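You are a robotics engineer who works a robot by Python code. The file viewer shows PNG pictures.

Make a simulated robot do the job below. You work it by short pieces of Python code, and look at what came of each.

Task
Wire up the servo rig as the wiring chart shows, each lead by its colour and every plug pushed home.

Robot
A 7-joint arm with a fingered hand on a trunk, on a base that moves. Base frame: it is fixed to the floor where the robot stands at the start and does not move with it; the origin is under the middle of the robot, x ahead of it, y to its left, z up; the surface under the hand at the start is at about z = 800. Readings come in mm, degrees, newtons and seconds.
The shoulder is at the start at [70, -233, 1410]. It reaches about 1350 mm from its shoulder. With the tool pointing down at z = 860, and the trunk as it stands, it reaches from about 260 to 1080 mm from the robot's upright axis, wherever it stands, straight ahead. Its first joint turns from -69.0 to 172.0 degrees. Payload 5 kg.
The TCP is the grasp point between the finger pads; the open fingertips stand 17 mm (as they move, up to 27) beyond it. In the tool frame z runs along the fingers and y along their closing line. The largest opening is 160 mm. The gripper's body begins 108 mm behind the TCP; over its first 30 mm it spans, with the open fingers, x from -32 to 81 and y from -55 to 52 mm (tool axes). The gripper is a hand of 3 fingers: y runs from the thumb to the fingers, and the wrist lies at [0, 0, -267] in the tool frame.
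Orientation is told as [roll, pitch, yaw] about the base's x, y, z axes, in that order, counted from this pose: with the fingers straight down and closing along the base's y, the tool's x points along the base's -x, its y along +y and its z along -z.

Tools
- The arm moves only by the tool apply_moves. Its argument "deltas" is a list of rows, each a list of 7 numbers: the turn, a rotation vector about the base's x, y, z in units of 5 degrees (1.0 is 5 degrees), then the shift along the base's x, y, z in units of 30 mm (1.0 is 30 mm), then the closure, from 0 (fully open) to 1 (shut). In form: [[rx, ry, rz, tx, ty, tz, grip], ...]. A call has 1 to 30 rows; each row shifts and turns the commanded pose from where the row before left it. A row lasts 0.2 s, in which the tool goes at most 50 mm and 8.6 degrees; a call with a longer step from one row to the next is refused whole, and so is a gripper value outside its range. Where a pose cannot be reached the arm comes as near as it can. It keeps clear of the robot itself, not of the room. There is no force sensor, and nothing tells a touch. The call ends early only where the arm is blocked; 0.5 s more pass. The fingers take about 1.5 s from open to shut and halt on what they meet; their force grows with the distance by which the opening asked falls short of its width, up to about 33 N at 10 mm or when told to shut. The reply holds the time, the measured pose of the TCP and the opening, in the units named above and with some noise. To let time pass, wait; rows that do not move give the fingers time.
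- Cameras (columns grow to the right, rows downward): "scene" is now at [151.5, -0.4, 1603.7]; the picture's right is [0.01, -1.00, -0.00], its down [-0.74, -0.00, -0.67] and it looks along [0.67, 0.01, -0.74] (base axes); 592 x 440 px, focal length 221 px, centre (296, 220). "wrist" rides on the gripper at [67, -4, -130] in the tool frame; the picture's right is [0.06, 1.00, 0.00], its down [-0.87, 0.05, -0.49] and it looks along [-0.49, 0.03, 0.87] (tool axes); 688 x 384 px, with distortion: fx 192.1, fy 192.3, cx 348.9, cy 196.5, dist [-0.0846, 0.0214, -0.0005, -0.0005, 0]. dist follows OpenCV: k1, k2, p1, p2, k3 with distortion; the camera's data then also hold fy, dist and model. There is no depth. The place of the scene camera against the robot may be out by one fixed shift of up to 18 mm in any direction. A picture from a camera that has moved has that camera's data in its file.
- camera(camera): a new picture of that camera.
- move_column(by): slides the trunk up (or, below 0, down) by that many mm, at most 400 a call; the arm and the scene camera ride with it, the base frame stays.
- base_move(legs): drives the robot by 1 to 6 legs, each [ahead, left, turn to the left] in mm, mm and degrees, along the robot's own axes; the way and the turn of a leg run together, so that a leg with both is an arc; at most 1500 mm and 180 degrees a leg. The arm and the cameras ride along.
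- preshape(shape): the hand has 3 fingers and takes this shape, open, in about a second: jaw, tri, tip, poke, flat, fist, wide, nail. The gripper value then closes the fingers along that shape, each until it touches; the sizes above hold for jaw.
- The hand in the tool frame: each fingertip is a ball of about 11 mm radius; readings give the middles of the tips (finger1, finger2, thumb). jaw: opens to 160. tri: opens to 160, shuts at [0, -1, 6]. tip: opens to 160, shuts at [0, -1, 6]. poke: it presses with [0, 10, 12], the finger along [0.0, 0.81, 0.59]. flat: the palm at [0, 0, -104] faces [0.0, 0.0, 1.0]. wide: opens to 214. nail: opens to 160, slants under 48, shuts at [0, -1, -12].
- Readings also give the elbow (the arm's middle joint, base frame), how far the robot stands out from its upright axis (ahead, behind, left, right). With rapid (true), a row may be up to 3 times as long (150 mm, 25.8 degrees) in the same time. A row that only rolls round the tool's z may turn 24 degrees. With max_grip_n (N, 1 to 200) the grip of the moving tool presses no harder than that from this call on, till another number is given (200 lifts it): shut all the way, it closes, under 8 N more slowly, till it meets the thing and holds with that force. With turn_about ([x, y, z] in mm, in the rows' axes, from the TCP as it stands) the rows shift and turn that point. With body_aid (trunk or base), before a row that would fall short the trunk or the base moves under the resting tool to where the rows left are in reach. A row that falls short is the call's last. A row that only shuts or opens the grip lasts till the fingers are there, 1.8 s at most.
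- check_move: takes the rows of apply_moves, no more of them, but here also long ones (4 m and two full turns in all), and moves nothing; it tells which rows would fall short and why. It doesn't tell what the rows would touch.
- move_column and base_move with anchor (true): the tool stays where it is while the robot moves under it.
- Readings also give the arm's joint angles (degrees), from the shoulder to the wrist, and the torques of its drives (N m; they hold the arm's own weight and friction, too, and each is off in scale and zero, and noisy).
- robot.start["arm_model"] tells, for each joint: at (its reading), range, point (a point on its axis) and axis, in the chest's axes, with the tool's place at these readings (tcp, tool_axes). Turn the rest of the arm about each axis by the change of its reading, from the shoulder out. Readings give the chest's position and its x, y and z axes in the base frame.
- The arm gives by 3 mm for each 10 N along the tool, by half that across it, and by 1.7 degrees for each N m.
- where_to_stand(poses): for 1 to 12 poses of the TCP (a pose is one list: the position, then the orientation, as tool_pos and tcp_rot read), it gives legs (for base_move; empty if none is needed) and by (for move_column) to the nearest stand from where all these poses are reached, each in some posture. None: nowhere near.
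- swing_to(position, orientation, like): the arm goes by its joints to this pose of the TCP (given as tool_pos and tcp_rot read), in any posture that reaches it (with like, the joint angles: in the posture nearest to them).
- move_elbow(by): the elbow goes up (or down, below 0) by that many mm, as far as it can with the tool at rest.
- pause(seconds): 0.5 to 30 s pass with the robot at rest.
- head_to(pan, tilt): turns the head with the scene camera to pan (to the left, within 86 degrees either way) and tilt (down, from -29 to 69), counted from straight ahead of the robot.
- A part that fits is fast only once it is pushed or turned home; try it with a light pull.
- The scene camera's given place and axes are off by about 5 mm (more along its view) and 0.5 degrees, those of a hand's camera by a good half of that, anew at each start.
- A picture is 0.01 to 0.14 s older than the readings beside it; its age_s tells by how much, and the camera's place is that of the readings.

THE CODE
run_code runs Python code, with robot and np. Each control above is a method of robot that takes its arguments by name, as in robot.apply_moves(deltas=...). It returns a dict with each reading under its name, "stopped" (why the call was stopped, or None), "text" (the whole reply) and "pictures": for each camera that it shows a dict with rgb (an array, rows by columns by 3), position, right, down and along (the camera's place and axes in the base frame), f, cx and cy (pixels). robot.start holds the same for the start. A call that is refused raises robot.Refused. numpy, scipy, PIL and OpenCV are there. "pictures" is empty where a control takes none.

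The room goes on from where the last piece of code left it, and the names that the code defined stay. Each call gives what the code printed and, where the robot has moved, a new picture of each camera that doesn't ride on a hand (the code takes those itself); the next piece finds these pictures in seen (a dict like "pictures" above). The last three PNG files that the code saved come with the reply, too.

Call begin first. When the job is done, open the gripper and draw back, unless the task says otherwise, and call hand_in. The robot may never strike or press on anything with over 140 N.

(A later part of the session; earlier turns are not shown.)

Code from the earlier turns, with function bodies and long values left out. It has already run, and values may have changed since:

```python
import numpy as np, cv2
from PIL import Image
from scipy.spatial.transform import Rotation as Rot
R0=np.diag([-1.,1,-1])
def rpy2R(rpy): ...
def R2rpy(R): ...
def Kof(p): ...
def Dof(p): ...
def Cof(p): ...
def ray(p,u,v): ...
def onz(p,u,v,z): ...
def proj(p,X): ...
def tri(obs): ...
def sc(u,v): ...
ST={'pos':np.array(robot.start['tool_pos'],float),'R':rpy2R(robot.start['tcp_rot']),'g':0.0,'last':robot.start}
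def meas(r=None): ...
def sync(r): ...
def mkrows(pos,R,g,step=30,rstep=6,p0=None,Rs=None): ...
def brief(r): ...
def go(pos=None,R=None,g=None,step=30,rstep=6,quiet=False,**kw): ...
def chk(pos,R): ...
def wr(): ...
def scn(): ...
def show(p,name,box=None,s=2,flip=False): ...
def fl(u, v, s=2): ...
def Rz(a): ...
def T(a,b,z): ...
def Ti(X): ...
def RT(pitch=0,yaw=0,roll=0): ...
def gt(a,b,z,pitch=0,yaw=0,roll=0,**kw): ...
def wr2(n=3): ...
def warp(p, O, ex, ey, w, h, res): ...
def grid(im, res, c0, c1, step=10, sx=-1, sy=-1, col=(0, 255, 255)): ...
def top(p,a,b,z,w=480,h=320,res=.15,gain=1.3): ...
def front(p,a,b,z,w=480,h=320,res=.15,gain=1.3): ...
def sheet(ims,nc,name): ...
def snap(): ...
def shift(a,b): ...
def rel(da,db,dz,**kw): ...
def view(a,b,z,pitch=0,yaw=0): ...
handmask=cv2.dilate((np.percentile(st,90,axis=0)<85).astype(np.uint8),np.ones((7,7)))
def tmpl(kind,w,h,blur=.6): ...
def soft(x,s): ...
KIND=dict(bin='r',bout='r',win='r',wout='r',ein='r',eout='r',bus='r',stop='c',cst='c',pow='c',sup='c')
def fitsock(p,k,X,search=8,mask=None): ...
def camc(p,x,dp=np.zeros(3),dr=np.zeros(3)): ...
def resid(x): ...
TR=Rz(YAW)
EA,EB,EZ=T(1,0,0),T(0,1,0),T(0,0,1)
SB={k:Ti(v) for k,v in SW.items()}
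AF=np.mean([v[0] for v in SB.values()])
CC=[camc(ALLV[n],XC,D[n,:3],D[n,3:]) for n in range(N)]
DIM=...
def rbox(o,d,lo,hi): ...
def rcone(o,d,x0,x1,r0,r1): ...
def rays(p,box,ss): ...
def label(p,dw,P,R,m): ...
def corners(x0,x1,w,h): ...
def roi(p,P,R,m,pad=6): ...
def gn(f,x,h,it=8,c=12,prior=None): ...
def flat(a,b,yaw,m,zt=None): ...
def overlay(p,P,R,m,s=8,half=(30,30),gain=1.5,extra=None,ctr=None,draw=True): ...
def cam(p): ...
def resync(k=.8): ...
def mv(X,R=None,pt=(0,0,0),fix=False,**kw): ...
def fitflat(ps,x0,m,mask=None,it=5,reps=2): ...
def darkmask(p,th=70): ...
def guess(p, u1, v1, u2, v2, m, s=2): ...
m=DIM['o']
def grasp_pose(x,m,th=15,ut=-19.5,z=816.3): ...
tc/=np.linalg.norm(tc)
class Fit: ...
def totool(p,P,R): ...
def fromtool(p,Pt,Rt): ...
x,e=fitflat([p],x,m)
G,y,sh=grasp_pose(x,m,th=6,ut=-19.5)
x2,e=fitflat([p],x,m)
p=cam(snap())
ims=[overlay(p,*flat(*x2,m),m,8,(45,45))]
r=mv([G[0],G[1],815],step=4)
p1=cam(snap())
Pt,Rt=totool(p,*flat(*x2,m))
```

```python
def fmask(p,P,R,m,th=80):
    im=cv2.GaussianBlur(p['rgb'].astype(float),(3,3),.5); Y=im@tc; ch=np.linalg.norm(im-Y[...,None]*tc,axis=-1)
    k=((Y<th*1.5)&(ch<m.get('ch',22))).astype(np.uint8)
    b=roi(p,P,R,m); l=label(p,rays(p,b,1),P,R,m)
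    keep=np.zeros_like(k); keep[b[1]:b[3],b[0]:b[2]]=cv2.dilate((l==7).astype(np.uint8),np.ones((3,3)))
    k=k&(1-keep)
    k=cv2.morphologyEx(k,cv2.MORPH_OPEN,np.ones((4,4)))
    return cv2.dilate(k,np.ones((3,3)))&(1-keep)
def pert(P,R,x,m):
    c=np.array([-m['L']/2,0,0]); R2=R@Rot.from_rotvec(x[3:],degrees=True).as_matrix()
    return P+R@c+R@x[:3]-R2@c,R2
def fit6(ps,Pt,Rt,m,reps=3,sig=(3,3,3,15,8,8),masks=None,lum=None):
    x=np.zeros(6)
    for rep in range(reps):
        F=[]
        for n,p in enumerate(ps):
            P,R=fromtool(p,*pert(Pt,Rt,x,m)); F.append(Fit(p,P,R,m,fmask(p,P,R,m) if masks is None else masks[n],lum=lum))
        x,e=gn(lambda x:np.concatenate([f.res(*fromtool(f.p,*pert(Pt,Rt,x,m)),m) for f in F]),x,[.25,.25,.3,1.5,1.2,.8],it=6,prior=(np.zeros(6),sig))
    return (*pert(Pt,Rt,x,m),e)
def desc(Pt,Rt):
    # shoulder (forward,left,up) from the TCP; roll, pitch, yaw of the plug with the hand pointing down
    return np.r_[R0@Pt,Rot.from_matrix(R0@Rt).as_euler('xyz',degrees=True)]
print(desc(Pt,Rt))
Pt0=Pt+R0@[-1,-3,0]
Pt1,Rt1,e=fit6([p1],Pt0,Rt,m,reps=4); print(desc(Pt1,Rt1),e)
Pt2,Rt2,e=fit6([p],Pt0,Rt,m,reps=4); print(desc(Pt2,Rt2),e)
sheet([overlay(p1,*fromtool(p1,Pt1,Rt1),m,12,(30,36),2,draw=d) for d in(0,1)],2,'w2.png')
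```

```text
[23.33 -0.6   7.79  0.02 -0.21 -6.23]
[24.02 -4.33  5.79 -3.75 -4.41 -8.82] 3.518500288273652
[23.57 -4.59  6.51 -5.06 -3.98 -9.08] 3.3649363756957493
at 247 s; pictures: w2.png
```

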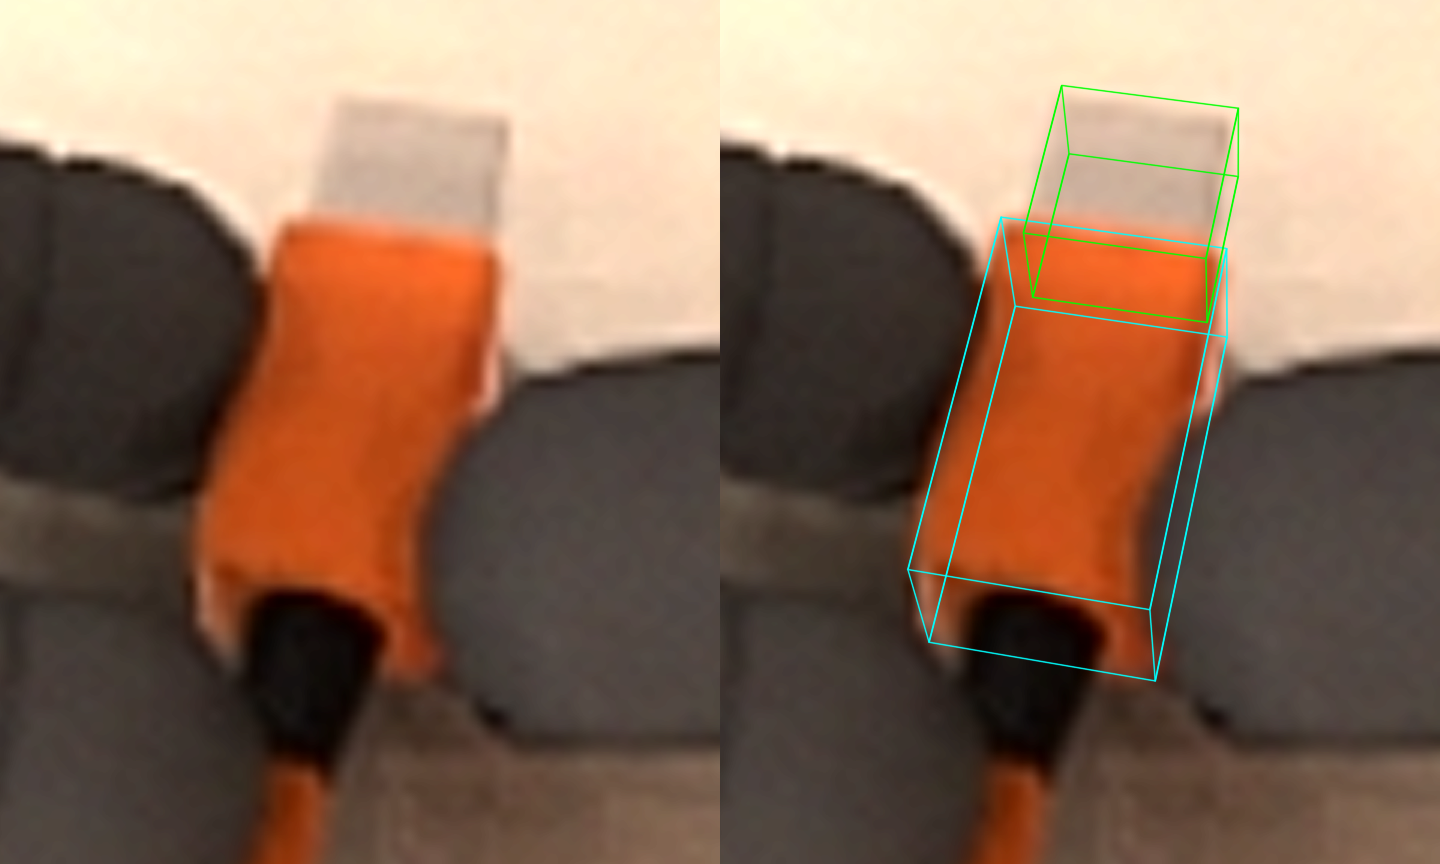

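```python
r=go(g=1,max_grip_n=14); r=robot.pause(seconds=1); ST['last']=r; print(r['finger_gap'],r['fingertips'])
p2=cam(snap()); ims=[overlay(p2,*fromtool(p2,Pt1,Rt1),m,8,(30,36),2)]
mv([895,-75,845],RT(0,85),step=12,rstep=4)
mv([905,-140,850],RT(0,45),step=12,rstep=4)
p2=cam(snap()); ims.append(overlay(p2,*fromtool(p2,Pt1,Rt1),m,8,(30,36),2)); show(p2,'w.png',flip=True)
sheet(ims,2,'w2.png')
```

```text
t=247.2 pos=[889.3, 89.7, 815.9] rot=[0.0, 0.1, 119.9] gap=7.6 q=[90.1, 22.7, -121.3, 95.5, -59.0, -3.2, -38.3] stopped=None
6.8 [[15.4, 11.6, -12.1], [-14.8, 14.1, -11.8], [0.1, -16.8, -13.3]]
pt [894.19 -73.55 844.8 ] rot [ 0.    0.1  84.94] gap 6.8 q [89.7, 26.5, -116.6, 97.2, -63.6, -3.8, -14.6] 
pt [ 903.52 -140.08  851.  ] rot [ 0.    0.   44.94] gap 6.7 q [86.9, 33.5, -111.3, 97.2, -67.6, -5.7, 18.6]
at 253 s; pictures: scene, w.png, w2.png
```

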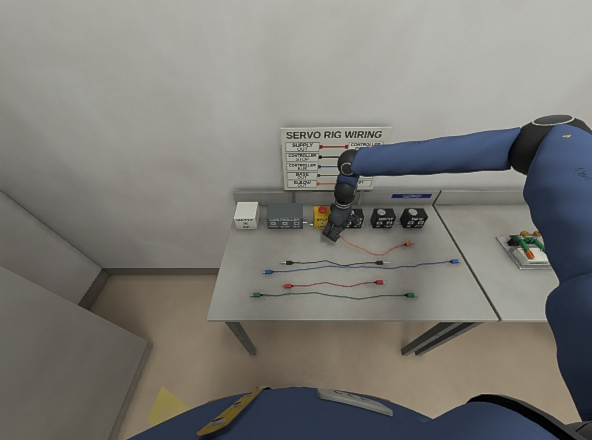

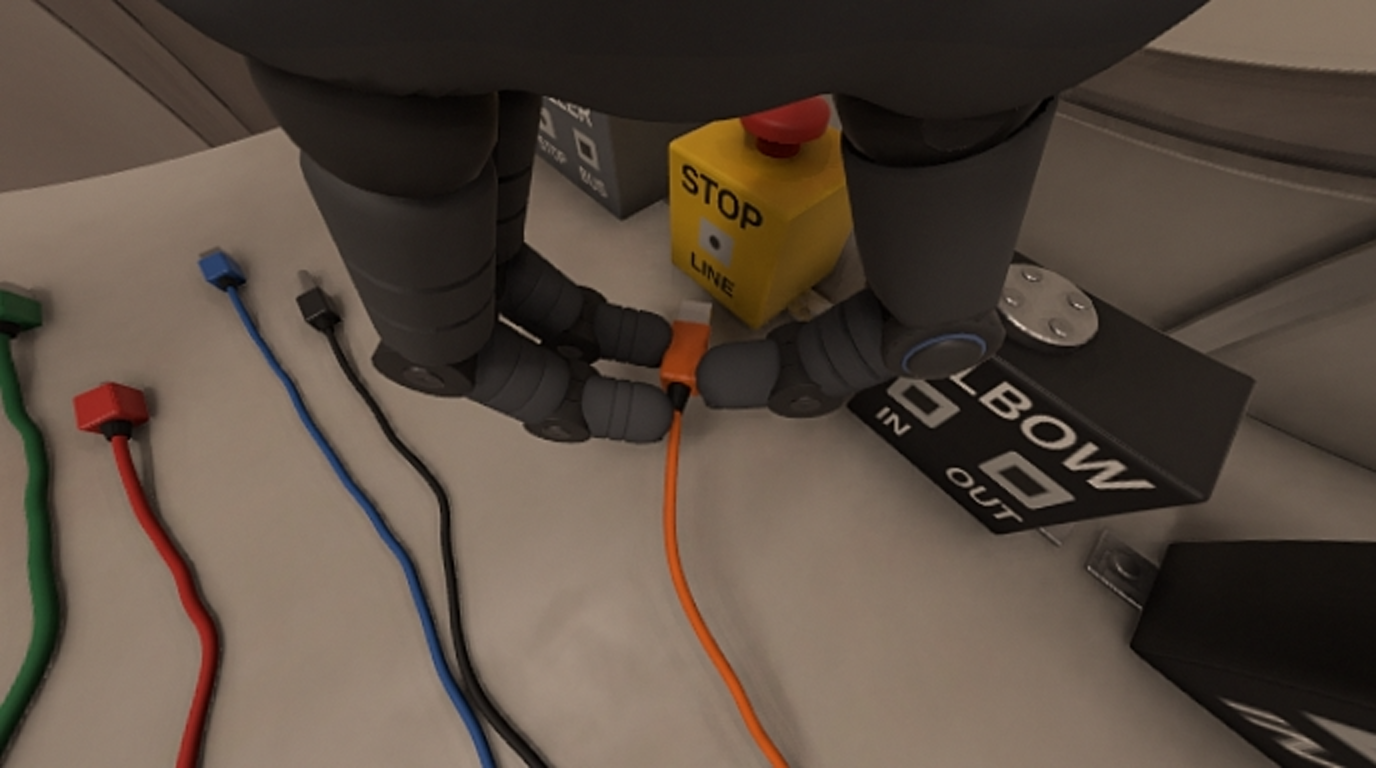

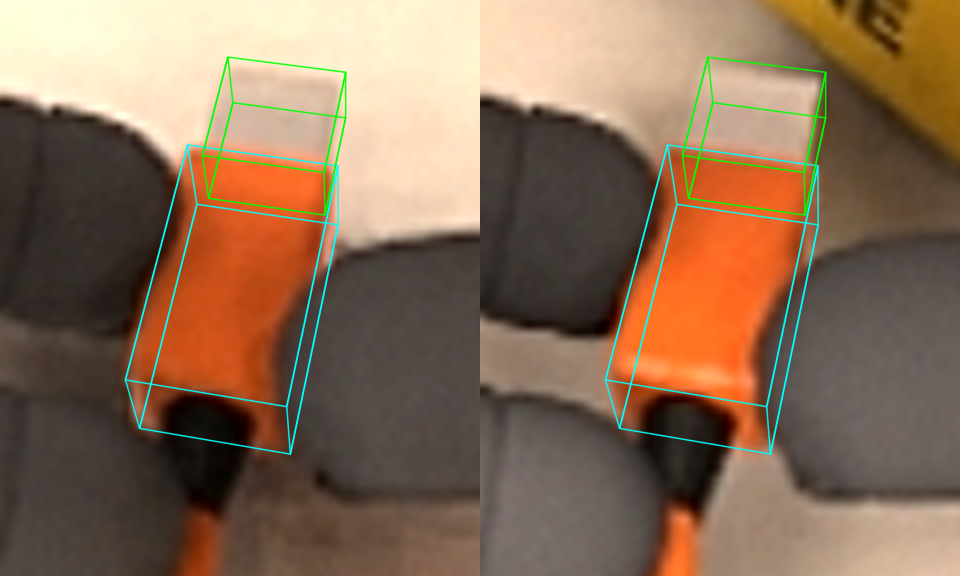

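```python
mv([905,-200,848],RT(0,20),step=12,rstep=4)
mv([918,-252,836],RT(0,9),step=12,rstep=4,fix=True)
p2=cam(snap()); show(p2,'w.png',flip=True)
def sockouts(k):
    X=SB[k]; o=[np.array([T(X[0],X[1]+i*12,X[2]+j*10) for i,j in((1,1),(1,-1),(-1,-1),(-1,1))])]
    if KIND[k]=='r': o.append(np.array([T(X[0],X[1]+i*6.5,X[2]+j*4.6) for i,j in((1,1),(1,-1),(-1,-1),(-1,1))]))
    else: o.append(np.array([T(X[0],X[1]+3.5*np.cos(t),X[2]+3.5*np.sin(t)) for t in np.linspace(0,6.28,20)]))
    return o
sheet([overlay(p2,*fromtool(p2,Pt1,Rt1),m,9,(40,55),2,sockouts('eout'),draw=d) for d in(0,1)],2,'w2.png')
```

```text
pt [ 905.58 -200.18  850.  ] rot [ 0.2   0.   19.94] gap 6.7 q [85.0, 39.1, -108.3, 97.3, -69.1, -6.8, 38.1] 
pt [ 917.11 -253.69  835.2 ] rot [-0.1   0.    9.04] gap 6.7 q [83.4, 42.3, -107.3, 94.3, -68.7, -6.9, 42.8]
at 256 s; pictures: scene, w.png, w2.png
```

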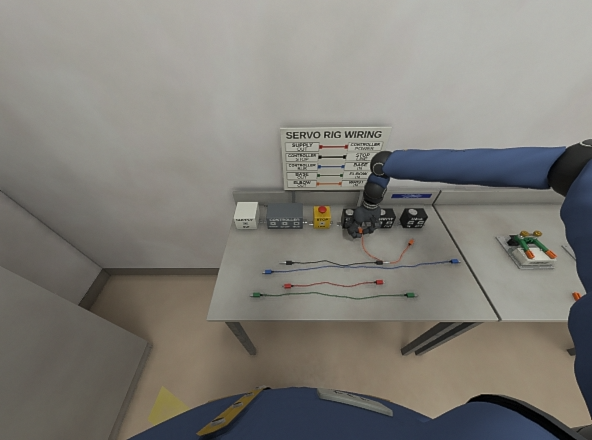

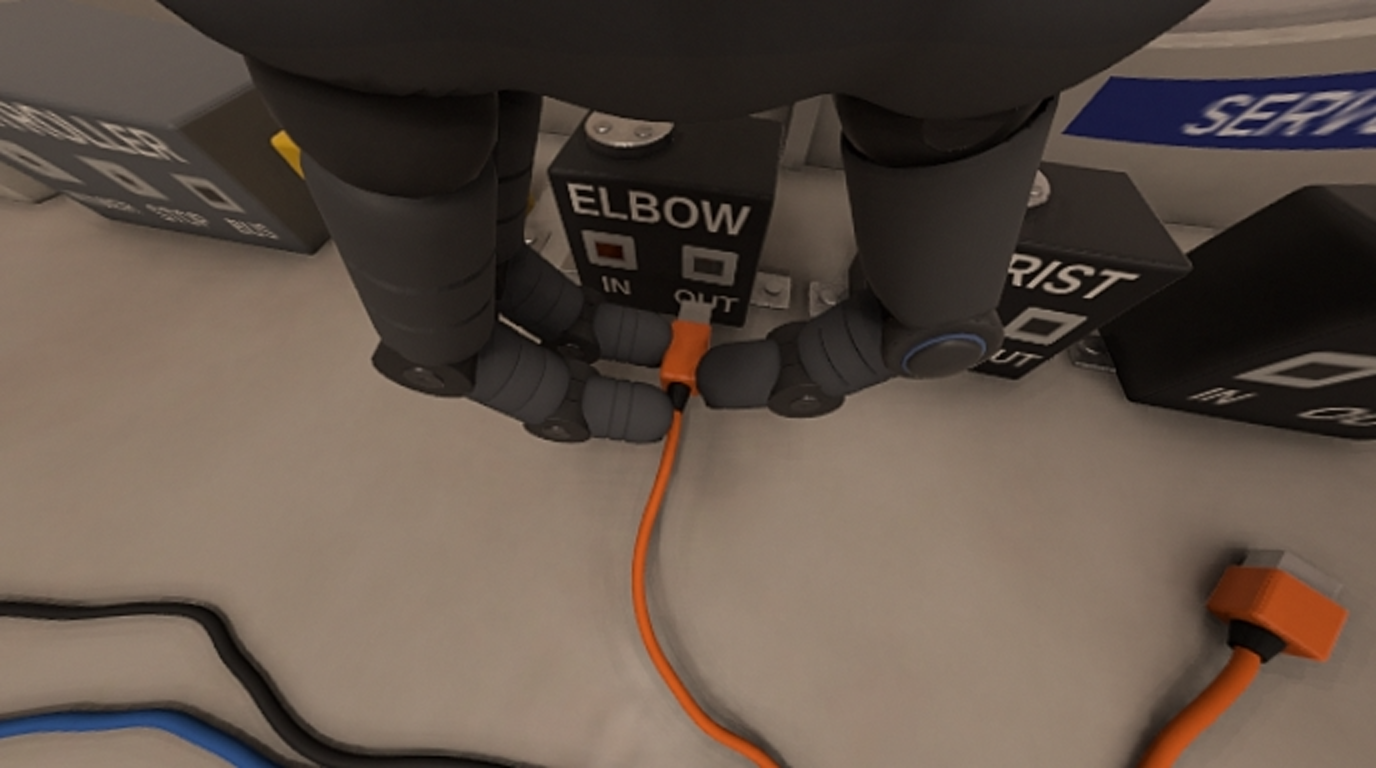

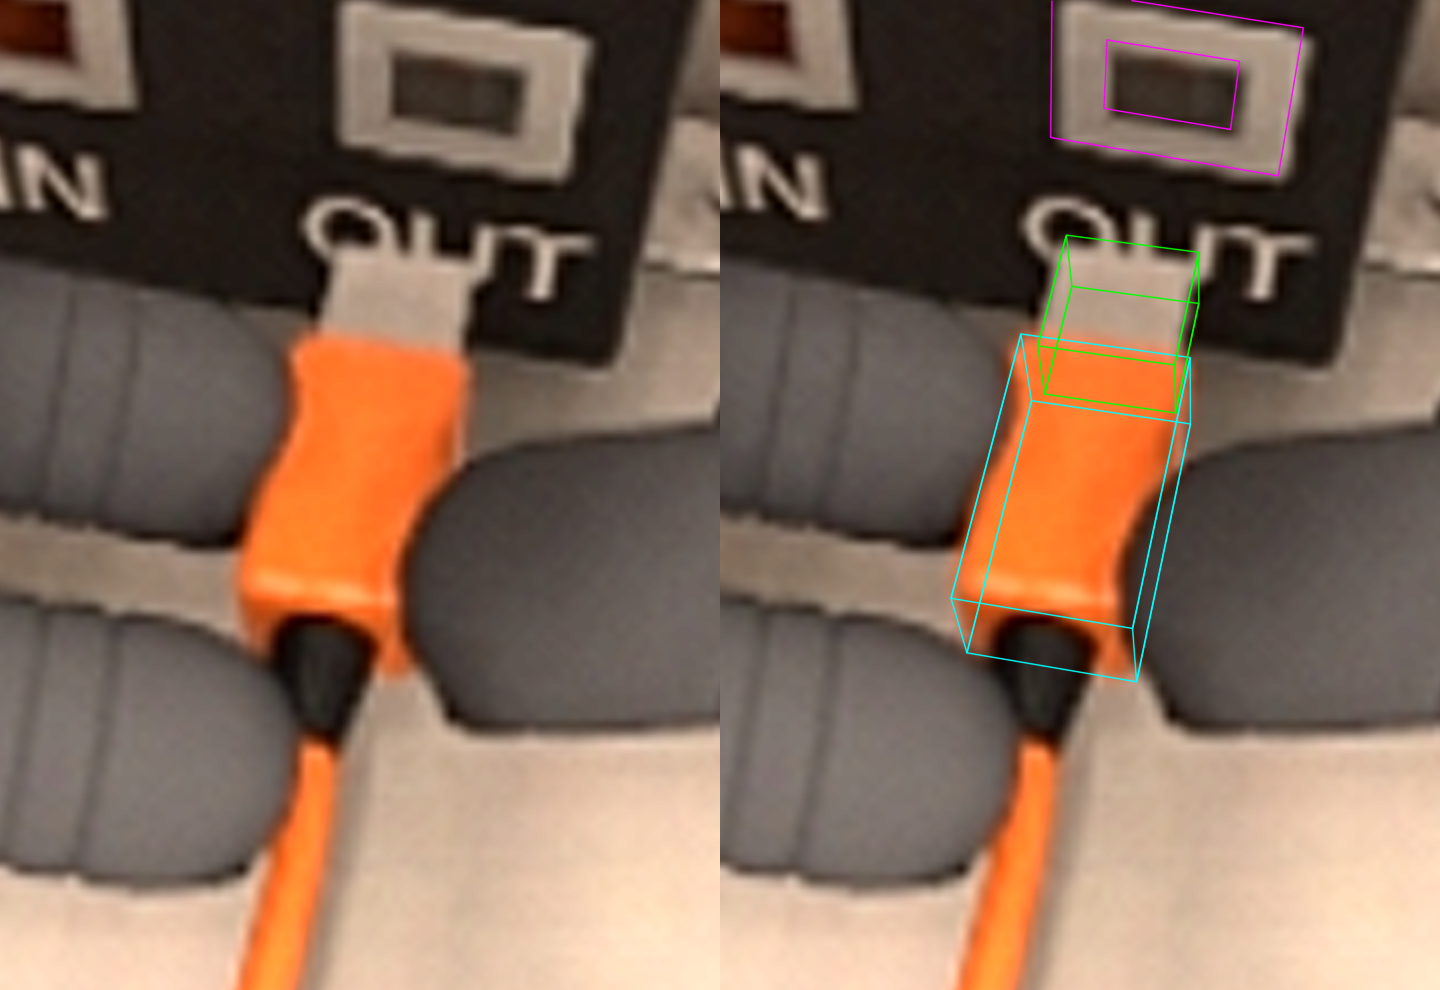

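```python
BOX=dict(base=(-563,-477,[0,1,2,3]),wrist=(-418,-332,[4,5,6,7]),elbow=(-273,-187,[8,9,10,11]),stop=(-121,-49,[12,13,14,15]),ctl=(6,174,[16,17,18,20,21,22,23]),sup=(232,318,[24,25,26,27]))
SBOX=dict(bin='base',bout='base',win='wrist',wout='wrist',ein='elbow',eout='elbow',stop='stop',bus='ctl',cst='ctl',pow='ctl',sup='sup')
def fwarp(p,bx,img=None,res=.5):
    b0,b1,_=BOX[bx]; w=int((b1-b0-4)/res);h=int(70/res)
    q=dict(p); q['rgb']=img if img is not None else p['rgb'].astype(np.float32)
    return warp(q,T(AF,(b0+b1)/2,839.),-EB,-EZ,w,h,res)
TM={}
for bx,(b0,b1,ii) in BOX.items():
    S=0;Wt=0
    for i in ii:
        g=fwarp(CC[i],bx)@np.array([.4,.4,.2]); k=fwarp(CC[i],bx,(1-handmask).astype(np.float32))>.99
        g=g/np.mean(g[k]); S=S+g*k; Wt=Wt+k
    TM[bx]=(S/np.maximum(Wt,1e-6)).astype(np.float32)
Image.fromarray(np.clip(np.hstack([t/t.max()*255 for t in TM.values()]),0,255).astype(np.uint8)).save('w3.png')
nailmask=np.zeros((384,688),np.uint8)
for poly in [[(240,0),(1150,0),(1075,90),(830,100),(690,130),(540,100),(240,60)],[(240,40),(548,90),(548,230),(595,282),(684,308),(684,450),(520,450),(360,380),(285,160)],[(828,90),(1070,90),(1012,360),(850,425),(688,415),(688,338),(790,318),(852,288)]]:
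    cv2.fillPoly(nailmask,[np.array([fl(u,v) for u,v in poly]).round().astype(np.int32)],1)
def plugmask(p,Pt,Rt,m):
    P,R=fromtool(p,Pt,Rt); k=np.zeros((384,688),np.uint8)
    for C in (corners(-m['L']-12,0,m['W'],m['H']),corners(0,m['Ln'],max(m['wn'],2*m['rn']),max(m['hn'],2*m['rn']))):
        cv2.fillConvexPoly(k,cv2.convexHull(proj(p,P+C@R.T).round().astype(np.int32)),1)
    return cv2.dilate(k,np.ones((5,5)))
def shifted(p,d):
    q=dict(p); q['position']=p['position']+T(*d); q['tp']=p['tp']+T(*d); return q
def hp(g,k):
    k=k.astype(np.float32); g=cv2.GaussianBlur(g.astype(np.float32),(0,0),1.)
    return g-cv2.GaussianBlur(g*k,(0,0),12)/np.maximum(cv2.GaussianBlur(k,(0,0),12),1e-3)
def localize(p,bxs,mask,verbose=False):
    if isinstance(bxs,str): bxs=[bxs]
    g=(p['rgb'].astype(np.float32)@np.array([.4,.4,.2],np.float32)); d=np.zeros(3)
    for rep in range(2):
        ks={bx:cv2.erode((fwarp(shifted(p,d),bx,(1-mask).astype(np.float32))>.99).astype(np.uint8),np.ones((5,5)))>0 for bx in bxs}
        ts={bx:hp(TM[bx],ks[bx])[ks[bx]] for bx in bxs if ks[bx].sum()>300}
        def f(d):
            o=[]
            for bx,t in ts.items():
                y=hp(fwarp(shifted(p,d),bx,g),ks[bx])[ks[bx]]; y=y/y.std(); o.append((y-t*(t@y)/(t@t))*20)
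            return np.concatenate(o)
        d,e=gn(f,d,[.15,.15,.15],it=6,c=12,prior=(np.zeros(3),[.25]*3))
    if verbose: print('loc',d,e/20)
    return shifted(p,d)
q=localize(p2,'elbow',nailmask|plugmask(p2,Pt1,Rt1,m),True)
print(fitsock(q,'eout',SB['eout'],2),fitsock(q,'ein',SB['ein'],2),SB['eout'],SB['ein'])
# refit the model with the plug flat at its known height
def handpose(f,l,z,roll,pitch,yaw): return R0@np.array([f,l,z],float),R0@Rot.from_euler('xyz',[roll,pitch,yaw],degrees=True).as_matrix()
mm=dict(m); xx=np.array([23,-4.3,-8.5,25.5,14.7,11,11.5]); kk=['L','W','Ln','wn']
for rep in range(3):
    F=[]
    for pp in (p,p1):
        P,R=fromtool(pp,*handpose(xx[0],xx[1],7.4,0,0,xx[2])); F.append(Fit(pp,P,R,mm,fmask(pp,P,R,mm),lum=.8))
    def f(x):
        mm.update(zip(kk,x[3:])); return np.concatenate([ff.res(*fromtool(ff.p,*handpose(x[0],x[1],7.4,0,0,x[2])),mm) for ff in F])
    xx,e=gn(f,xx,[.25,.25,.8,.3,.3,.3,.3],it=5); print(xx,e)
Pt3,Rt3=handpose(xx[0],xx[1],7.4,0,0,xx[2])
sheet([overlay(pp,*fromtool(pp,Pt3,Rt3),mm,9,(40,55),2,sockouts('eout') if pp is q else None) for pp in(p1,q)],2,'w2.png')
```

```text
loc [0.25 0.9  0.68] 0.17196816
(array([ 978.37, -252.98,  840.7 ]), np.float64(0.050801806693623525)) (array([ 978.37, -206.83,  840.65]), np.float64(0.056579945077085136)) [ 978.37 -252.98  840.66] [ 978.37 -206.91  840.66]
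[22.38 -3.9  -7.6  25.72 14.41 11.8  11.03] 7.75239224275113
[22.38 -3.83 -7.45 25.72 14.33 12.   11.27] 8.1040537042567
[22.38 -3.83 -7.46 25.71 14.34 11.98 11.24] 8.087665310017952
at 256 s; pictures: w3.png, w2.png
```

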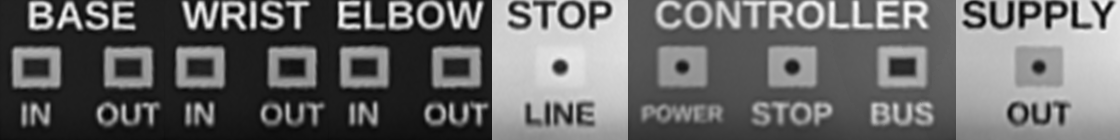

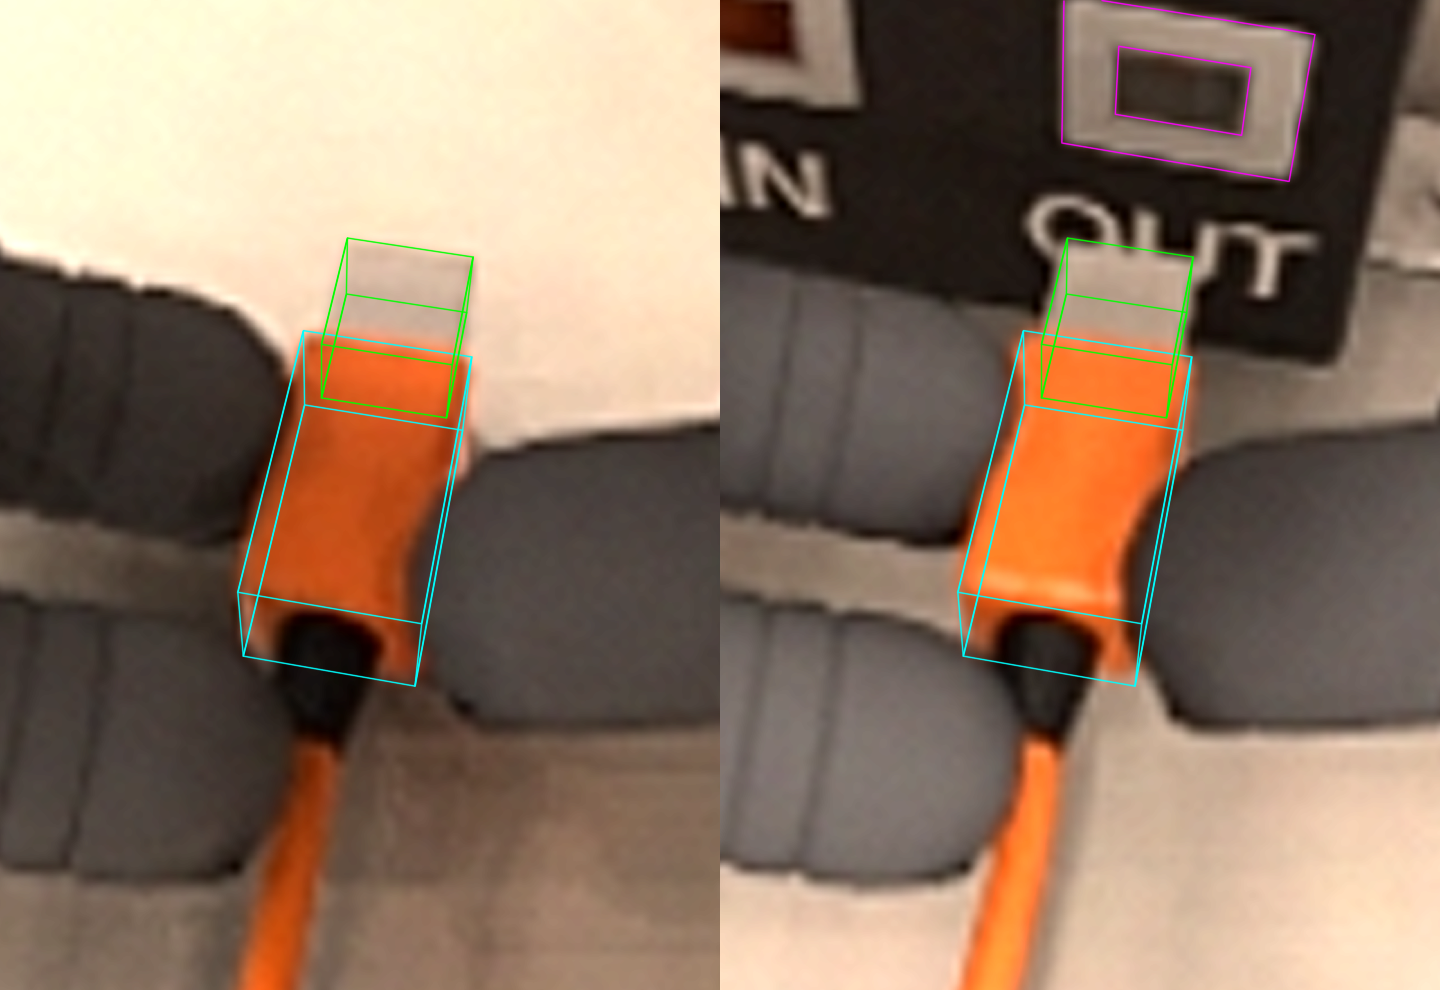

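```python
DIM['o']=dict(L=25.7,W=14.4,H=10.8,Ln=11.3,wn=11.4,hn=7.8,rn=0); m=DIM['o']
H={'Pt':None}
def look(k,extra=None):
    p=cam(snap()); mk=nailmask|plugmask(p,H['Pt'],H['Rt'],H['m'])
    hsv=cv2.cvtColor(p['rgb'],cv2.COLOR_RGB2HSV)
    if SBOX[k]!='stop': mk=mk|cv2.dilate(((hsv[...,1]>150)&(hsv[...,2]>70)).astype(np.uint8),np.ones((5,5)))
    q=localize(p,SBOX[k],mk)
    P,R=fromtool(q,H['Pt'],H['Rt']); q['tip']=Ti(P+R@[H['m']['Ln'],0,0])-SB[k]; q['ang']=Rot.from_matrix(TR.T@R).as_euler('xyz',degrees=True)
    return q
def turn_to(Rw):
    # turn about the plug's tip
    pt=H['Pt']+H['Rt']@[H['m']['Ln'],0,0]; X=ST['pos']+ST['R']@pt; return go(X-Rw@pt,Rw,quiet=True,step=8,rstep=3)
def servo(k,tgt,n=8,tol=(.8,.35,.35),gain=.8):
    for i in range(n):
        q=look(k); e=np.array(tgt)-q['tip']
        if (abs(e)<tol).all(): break
        if i<n-1: rel(*(e*(gain if abs(e).max()<3 else 1)),quiet=True,step=6)
    print('servo',i,'tip',q['tip'],'ang',q['ang'],'gap',ST['last']['finger_gap']); return q
def ov(q,k,s=9,half=(40,50),draw=True,gain=2): return overlay(q,*fromtool(q,H['Pt'],H['Rt']),H['m'],s,half,gain,sockouts(k),draw=draw)
H.update(m=m); H['Pt'],H['Rt']=handpose(22.6,-4.0,7.4,0,0,-8)
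turn_to(TR@H['Rt'].T)
q=servo('eout',[-3,0,0])
sheet([ov(q,'eout',draw=d) for d in(0,1)],2,'w2.png')
```

```text
servo 1 tip [-2.79  0.06  0.07] ang [ 0.17  0.17 -0.26] gap 6.7
at 259 s; pictures: scene, w2.png
```

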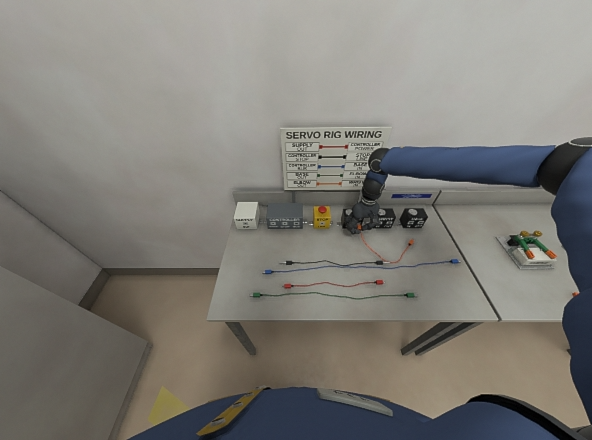

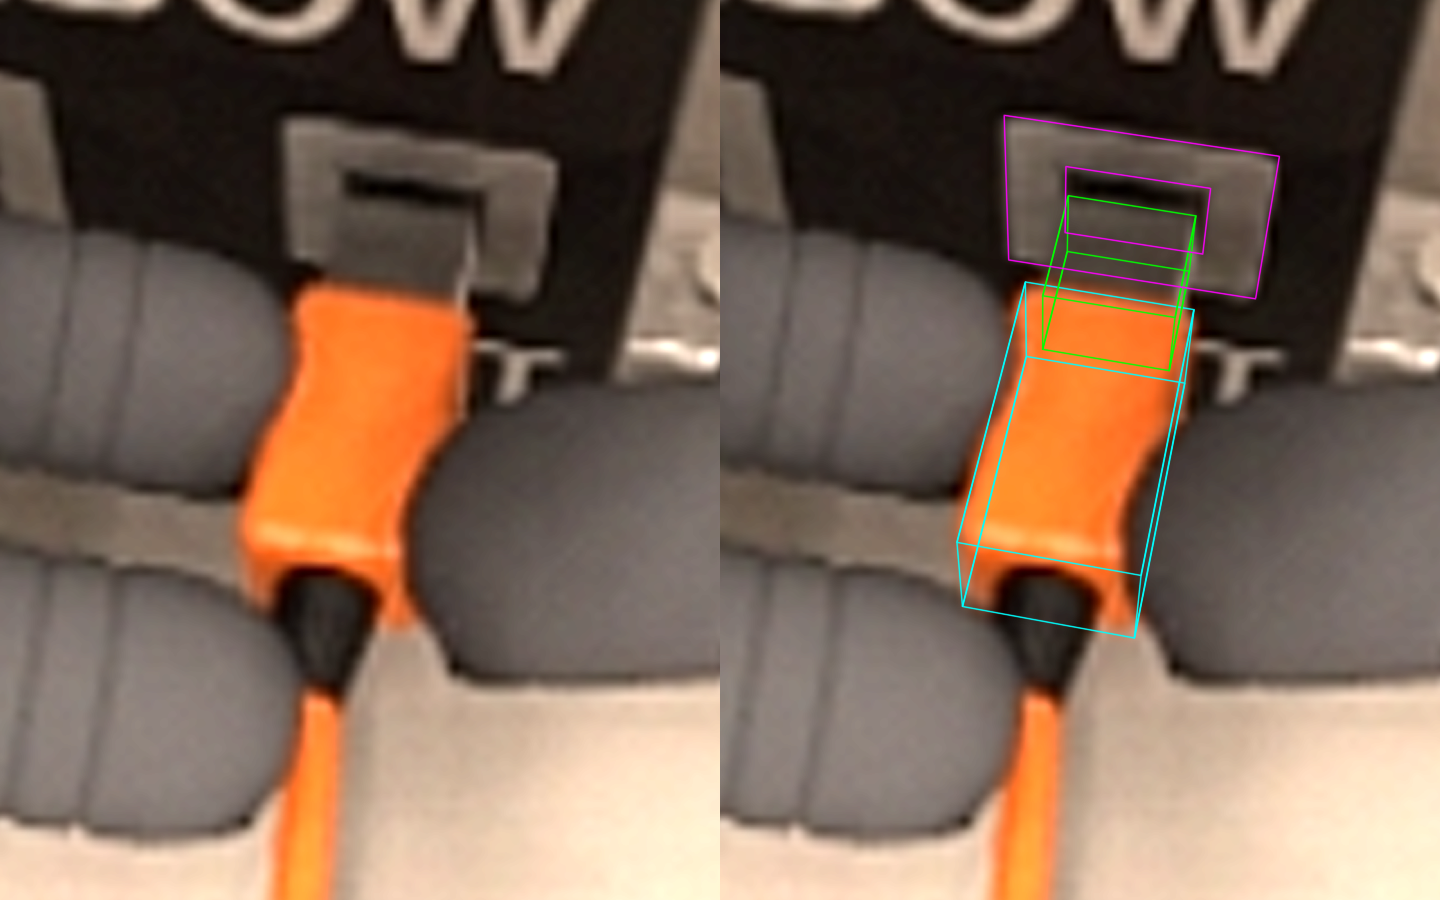

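```python
def slip(q,q0):
    P,R=fromtool(q0,H['Pt'],H['Rt']); mm=H['m']; uv=proj(q0,P+corners(-mm['L']-8,-mm['L']+10,mm['W']-3,mm['H'])@R.T)
    a,b=uv.min(0).astype(int),uv.max(0).astype(int)+1
    try: return -shift(q0['rgb'][a[1]:b[1],a[0]:b[0]],q['rgb'][a[1]:b[1],a[0]:b[0]])[0]
    except Exception as e: return np.array([9.,9.])
def advance(k,steps,q0,corr=0.):
    ims=[]
    for s in steps:
        d=np.array([s,0,0.]) if np.ndim(s)==0 else np.array(s,float)
        r=rel(*d,quiet=True,step=2); q=look(k)
        cmd=Ti(ST['pos']+ST['R']@(H['Pt']+H['Rt']@[H['m']['Ln'],0,0]))-SB[k]
        print('cmd',cmd,'tip',q['tip'],'ang',q['ang'],'slip',slip(q,q0),'gap',r['finger_gap'],r['stopped'] or '')
        ims.append(ov(q,k,6,(38,45),draw=False))
    return q,ims
q0=q
q,ims=advance('eout',[2,2,2],q0)
sheet(ims,3,'w2.png')
```

```text
cmd [-0.79  1.08  0.58] tip [-1.06  0.25  0.54] ang [ 0.11  0.19 -0.18] slip [0.02 0.02] gap 6.7 
cmd [1.21 1.08 0.58] tip [ 0.42 -0.31  0.41] ang [ 0.13  0.07 -0.2 ] slip [0.02 0.21] gap 6.6 
cmd [3.21 1.08 0.58] tip [ 1.94 -0.03  0.17] ang [ 0.2  -0.08 -0.15] slip [0.02 0.34] gap 6.6
at 261 s; pictures: scene, w2.png
```

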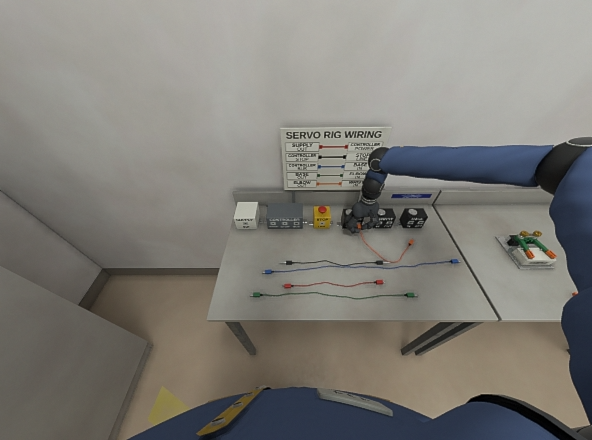

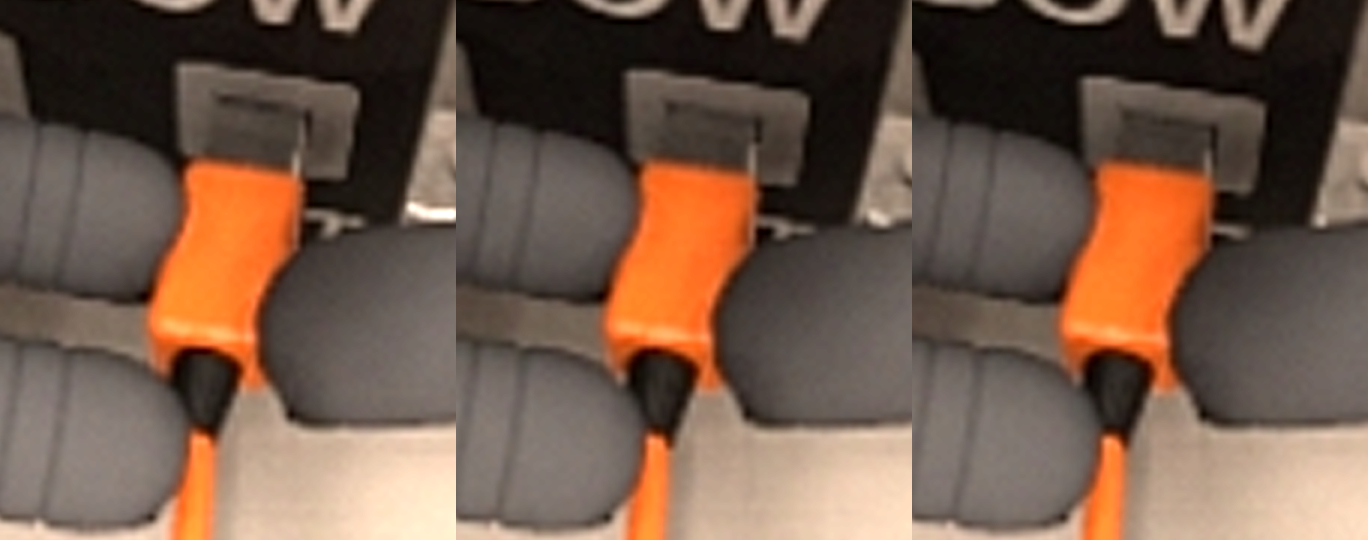

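```python
q,ims=advance('eout',[2,2,2],q0)
sheet(ims,3,'w2.png')
```

```text
cmd [5.21 1.08 0.58] tip [4.1  0.06 0.15] ang [ 0.09 -0.05 -0.17] slip [0.01 0.42] gap 6.6 
cmd [7.21 1.08 0.58] tip [ 5.09 -0.01  0.49] ang [ 0.16  0.15 -0.22] slip [-0.04  0.61] gap 6.6 
cmd [9.21 1.08 0.58] tip [ 5.51 -0.04 -0.08] ang [ 0.15  0.12 -0.2 ] slip [-0.06  0.77] gap 6.6
at 262 s; pictures: scene, w2.png
```

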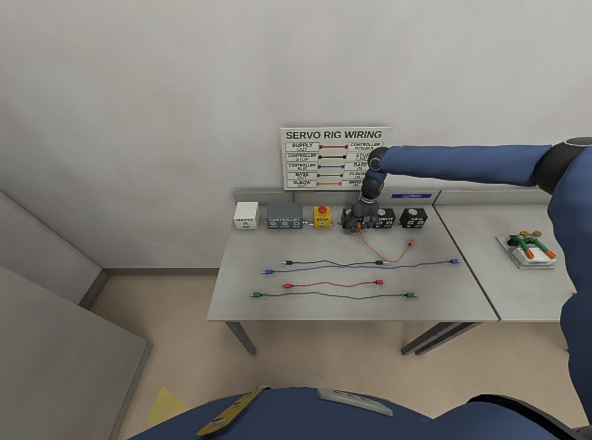

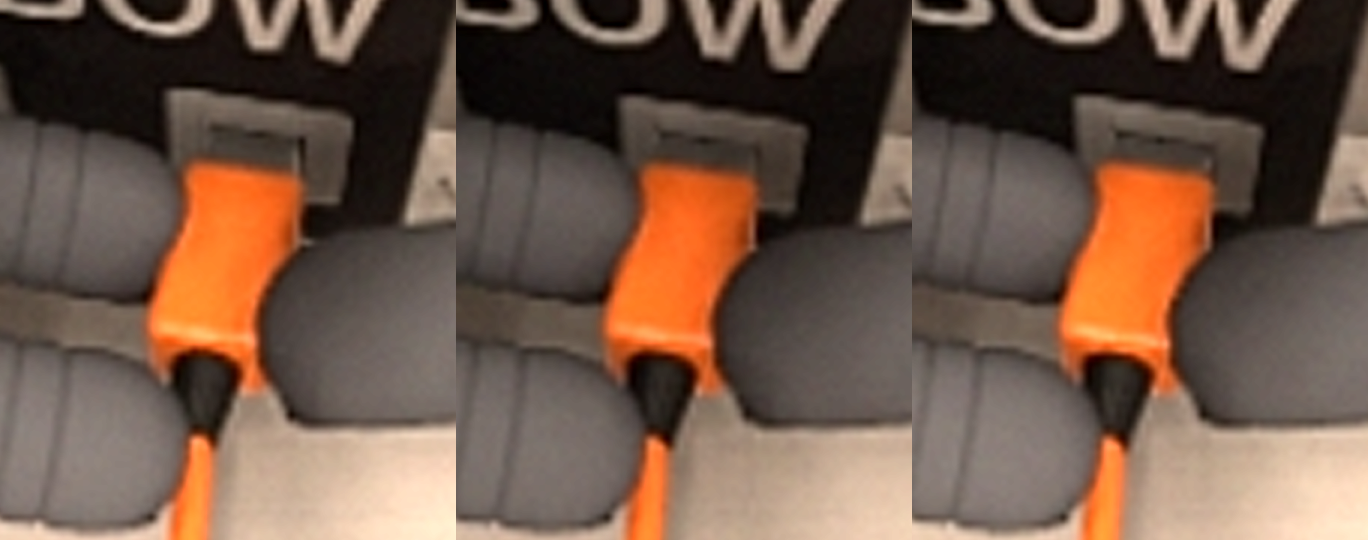

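```python
q,ims=advance('eout',[1.5,1.5,1.5],q0)
print(ST['last']['joint torques'])
sheet(ims,3,'w2.png'); show(q,'w.png',flip=True)
```

```text
cmd [10.71  1.08  0.58] tip [ 6.73 -0.38 -0.16] ang [ 0.07  0.05 -0.11] slip [-0.04  1.13] gap 6.7 
cmd [12.21  1.08  0.58] tip [ 7.33 -0.6  -0.34] ang [ 0.15 -0.05 -0.11] slip [0.02 1.44] gap 6.5 
cmd [13.71  1.08  0.58] tip [10.23 -0.75 -0.54] ang [ 0.08  0.02 -0.21] slip [0.15 1.63] gap 6.5 
[78.95, 1.8, 16.53, -5.7, 2.58, -2.18, -0.31]
at 264 s; pictures: scene, w2.png, w.png
```

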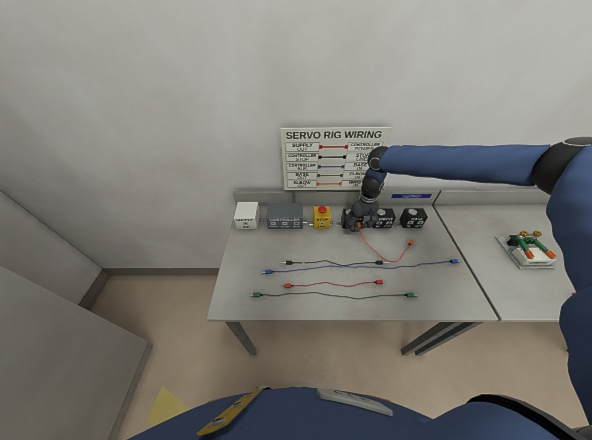

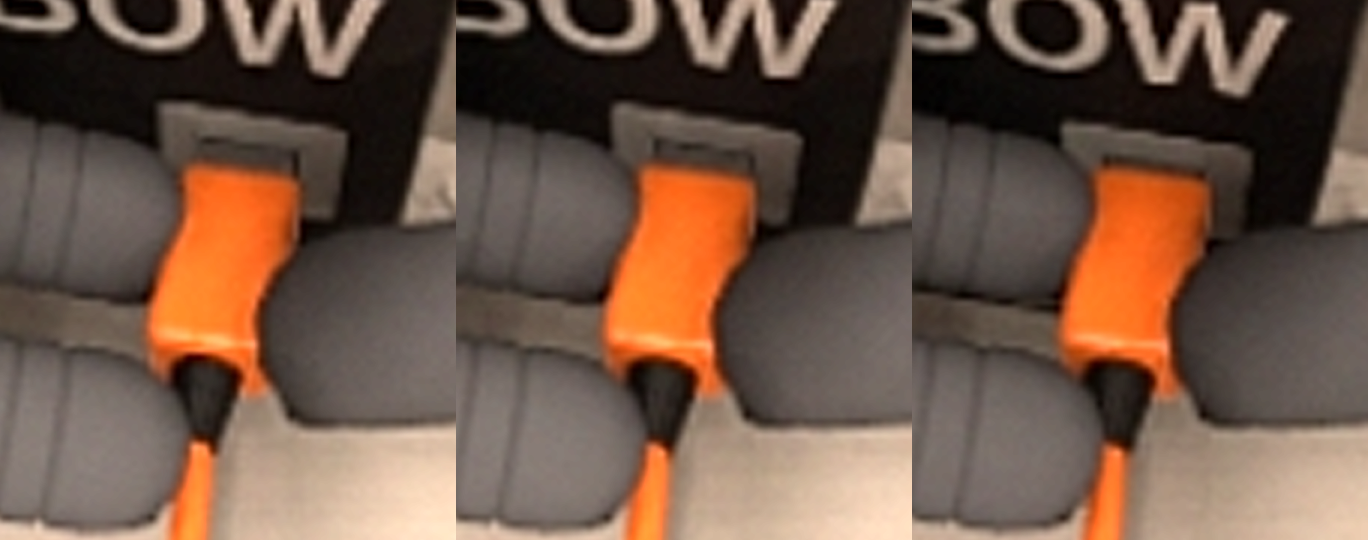

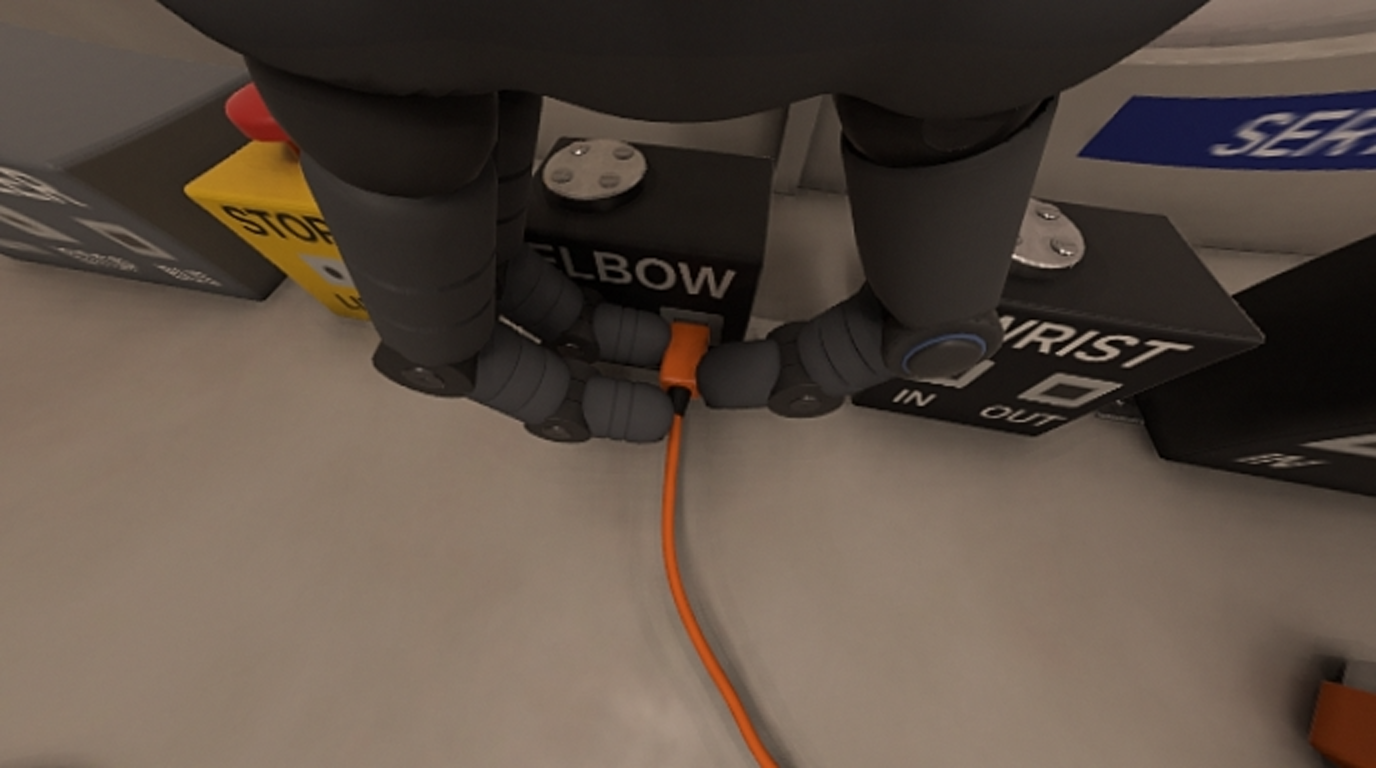

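```python
q,ims=advance('eout',[1.5,1.5,1.5],q0)
print(ST['last']['joint torques'])
sheet(ims,3,'w2.png')
```

```text
cmd [15.21  1.08  0.58] tip [11.52 -0.44 -0.05] ang [ 0.05  0.03 -0.23] slip [0.12 1.64] gap 6.5 
cmd [16.71  1.08  0.58] tip [11.7  -0.53  0.07] ang [ 0.04  0.05 -0.22] slip [0.05 1.78] gap 6.5 
cmd [18.21  1.08  0.58] tip [11.97 -0.47  0.2 ] ang [ 0.15  0.08 -0.02] slip [-0.04  2.04] gap 6.5 
[81.74, 4.27, 20.11, -7.27, 3.66, -3.95, -0.4]
at 265 s; pictures: scene, w2.png
```

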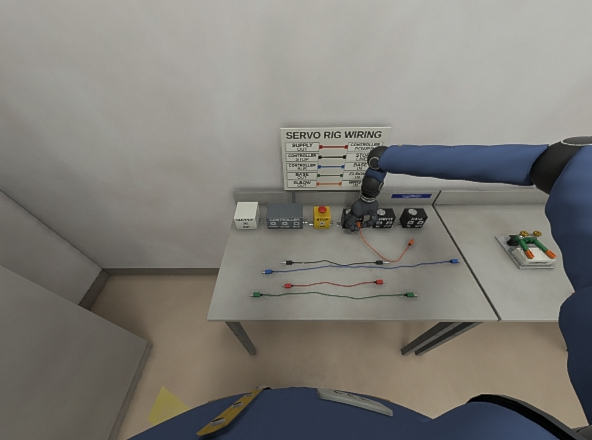

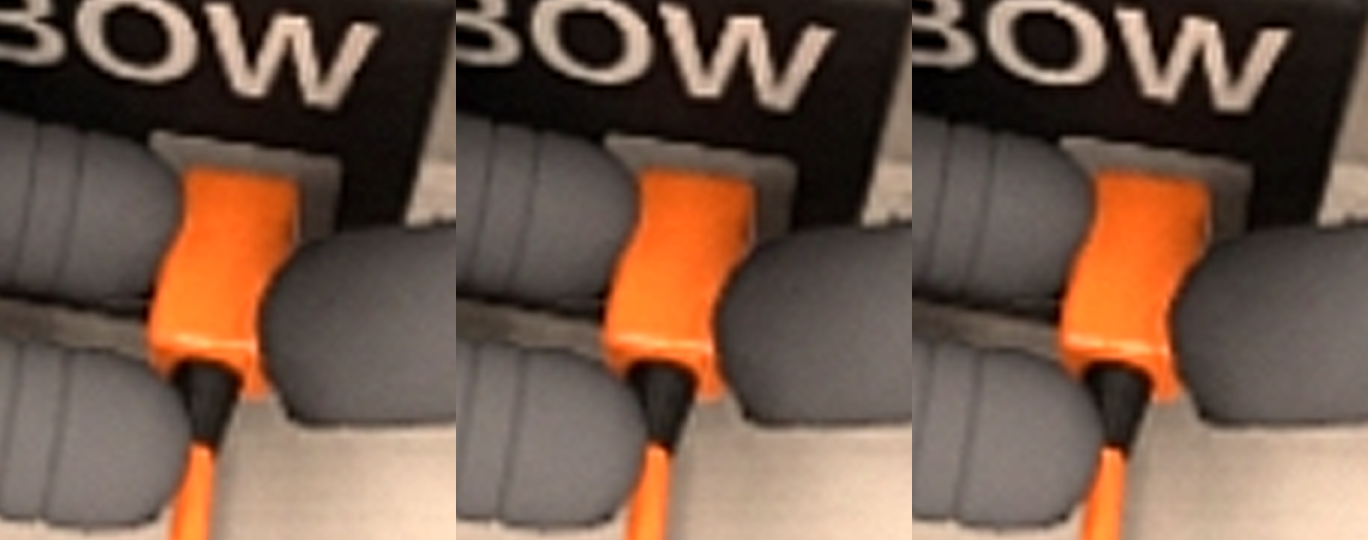

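```python
q,ims=advance('eout',[-3,-3,-1.5,-1.5],q0)
print(ST['last']['joint torques'])
q,i2=advance('eout',[1.5],q0); ims+=i2
r=go(g=1-28/160); q=look('eout'); ims.append(ov(q,'eout',6,(38,45),draw=False)); print(q['tip'])
sheet(ims,3,'w2.png')
```

```text
cmd [15.21  1.08  0.58] tip [12.   -0.23 -0.  ] ang [ 0.03  0.06 -0.19] slip [0.08 1.86] gap 6.5 
cmd [12.21  1.08  0.58] tip [11.72 -0.2  -0.09] ang [ 0.03  0.03 -0.21] slip [0.09 1.54] gap 6.5 
cmd [10.71  1.08  0.58] tip [11.08 -0.26  0.5 ] ang [ 0.07 -0.01 -0.24] slip [0.17 1.27] gap 6.4 
cmd [9.21 1.08 0.58] tip [10.65 -0.15  0.45] ang [ 0.07  0.02 -0.25] slip [0.21 0.98] gap 6.3 
[65.29, 5.53, 12.62, 3.36, -0.62, 1.12, -0.45]
cmd [10.71  1.08  0.58] tip [10.94 -0.15  0.25] ang [ 0.1   0.19 -0.33] slip [0.15 1.1 ] gap 6.3 
t=269.0 pos=[982.9, -96.5, 833.4] rot=[0.1, 0.1, 16.9] gap=27.3 q=[82.9, 39.9, -106.2, 88.2, -69.0, -5.1, 40.7] stopped=None
[10.71 -0.09  0.48]
at 269 s; pictures: scene, w2.png
```

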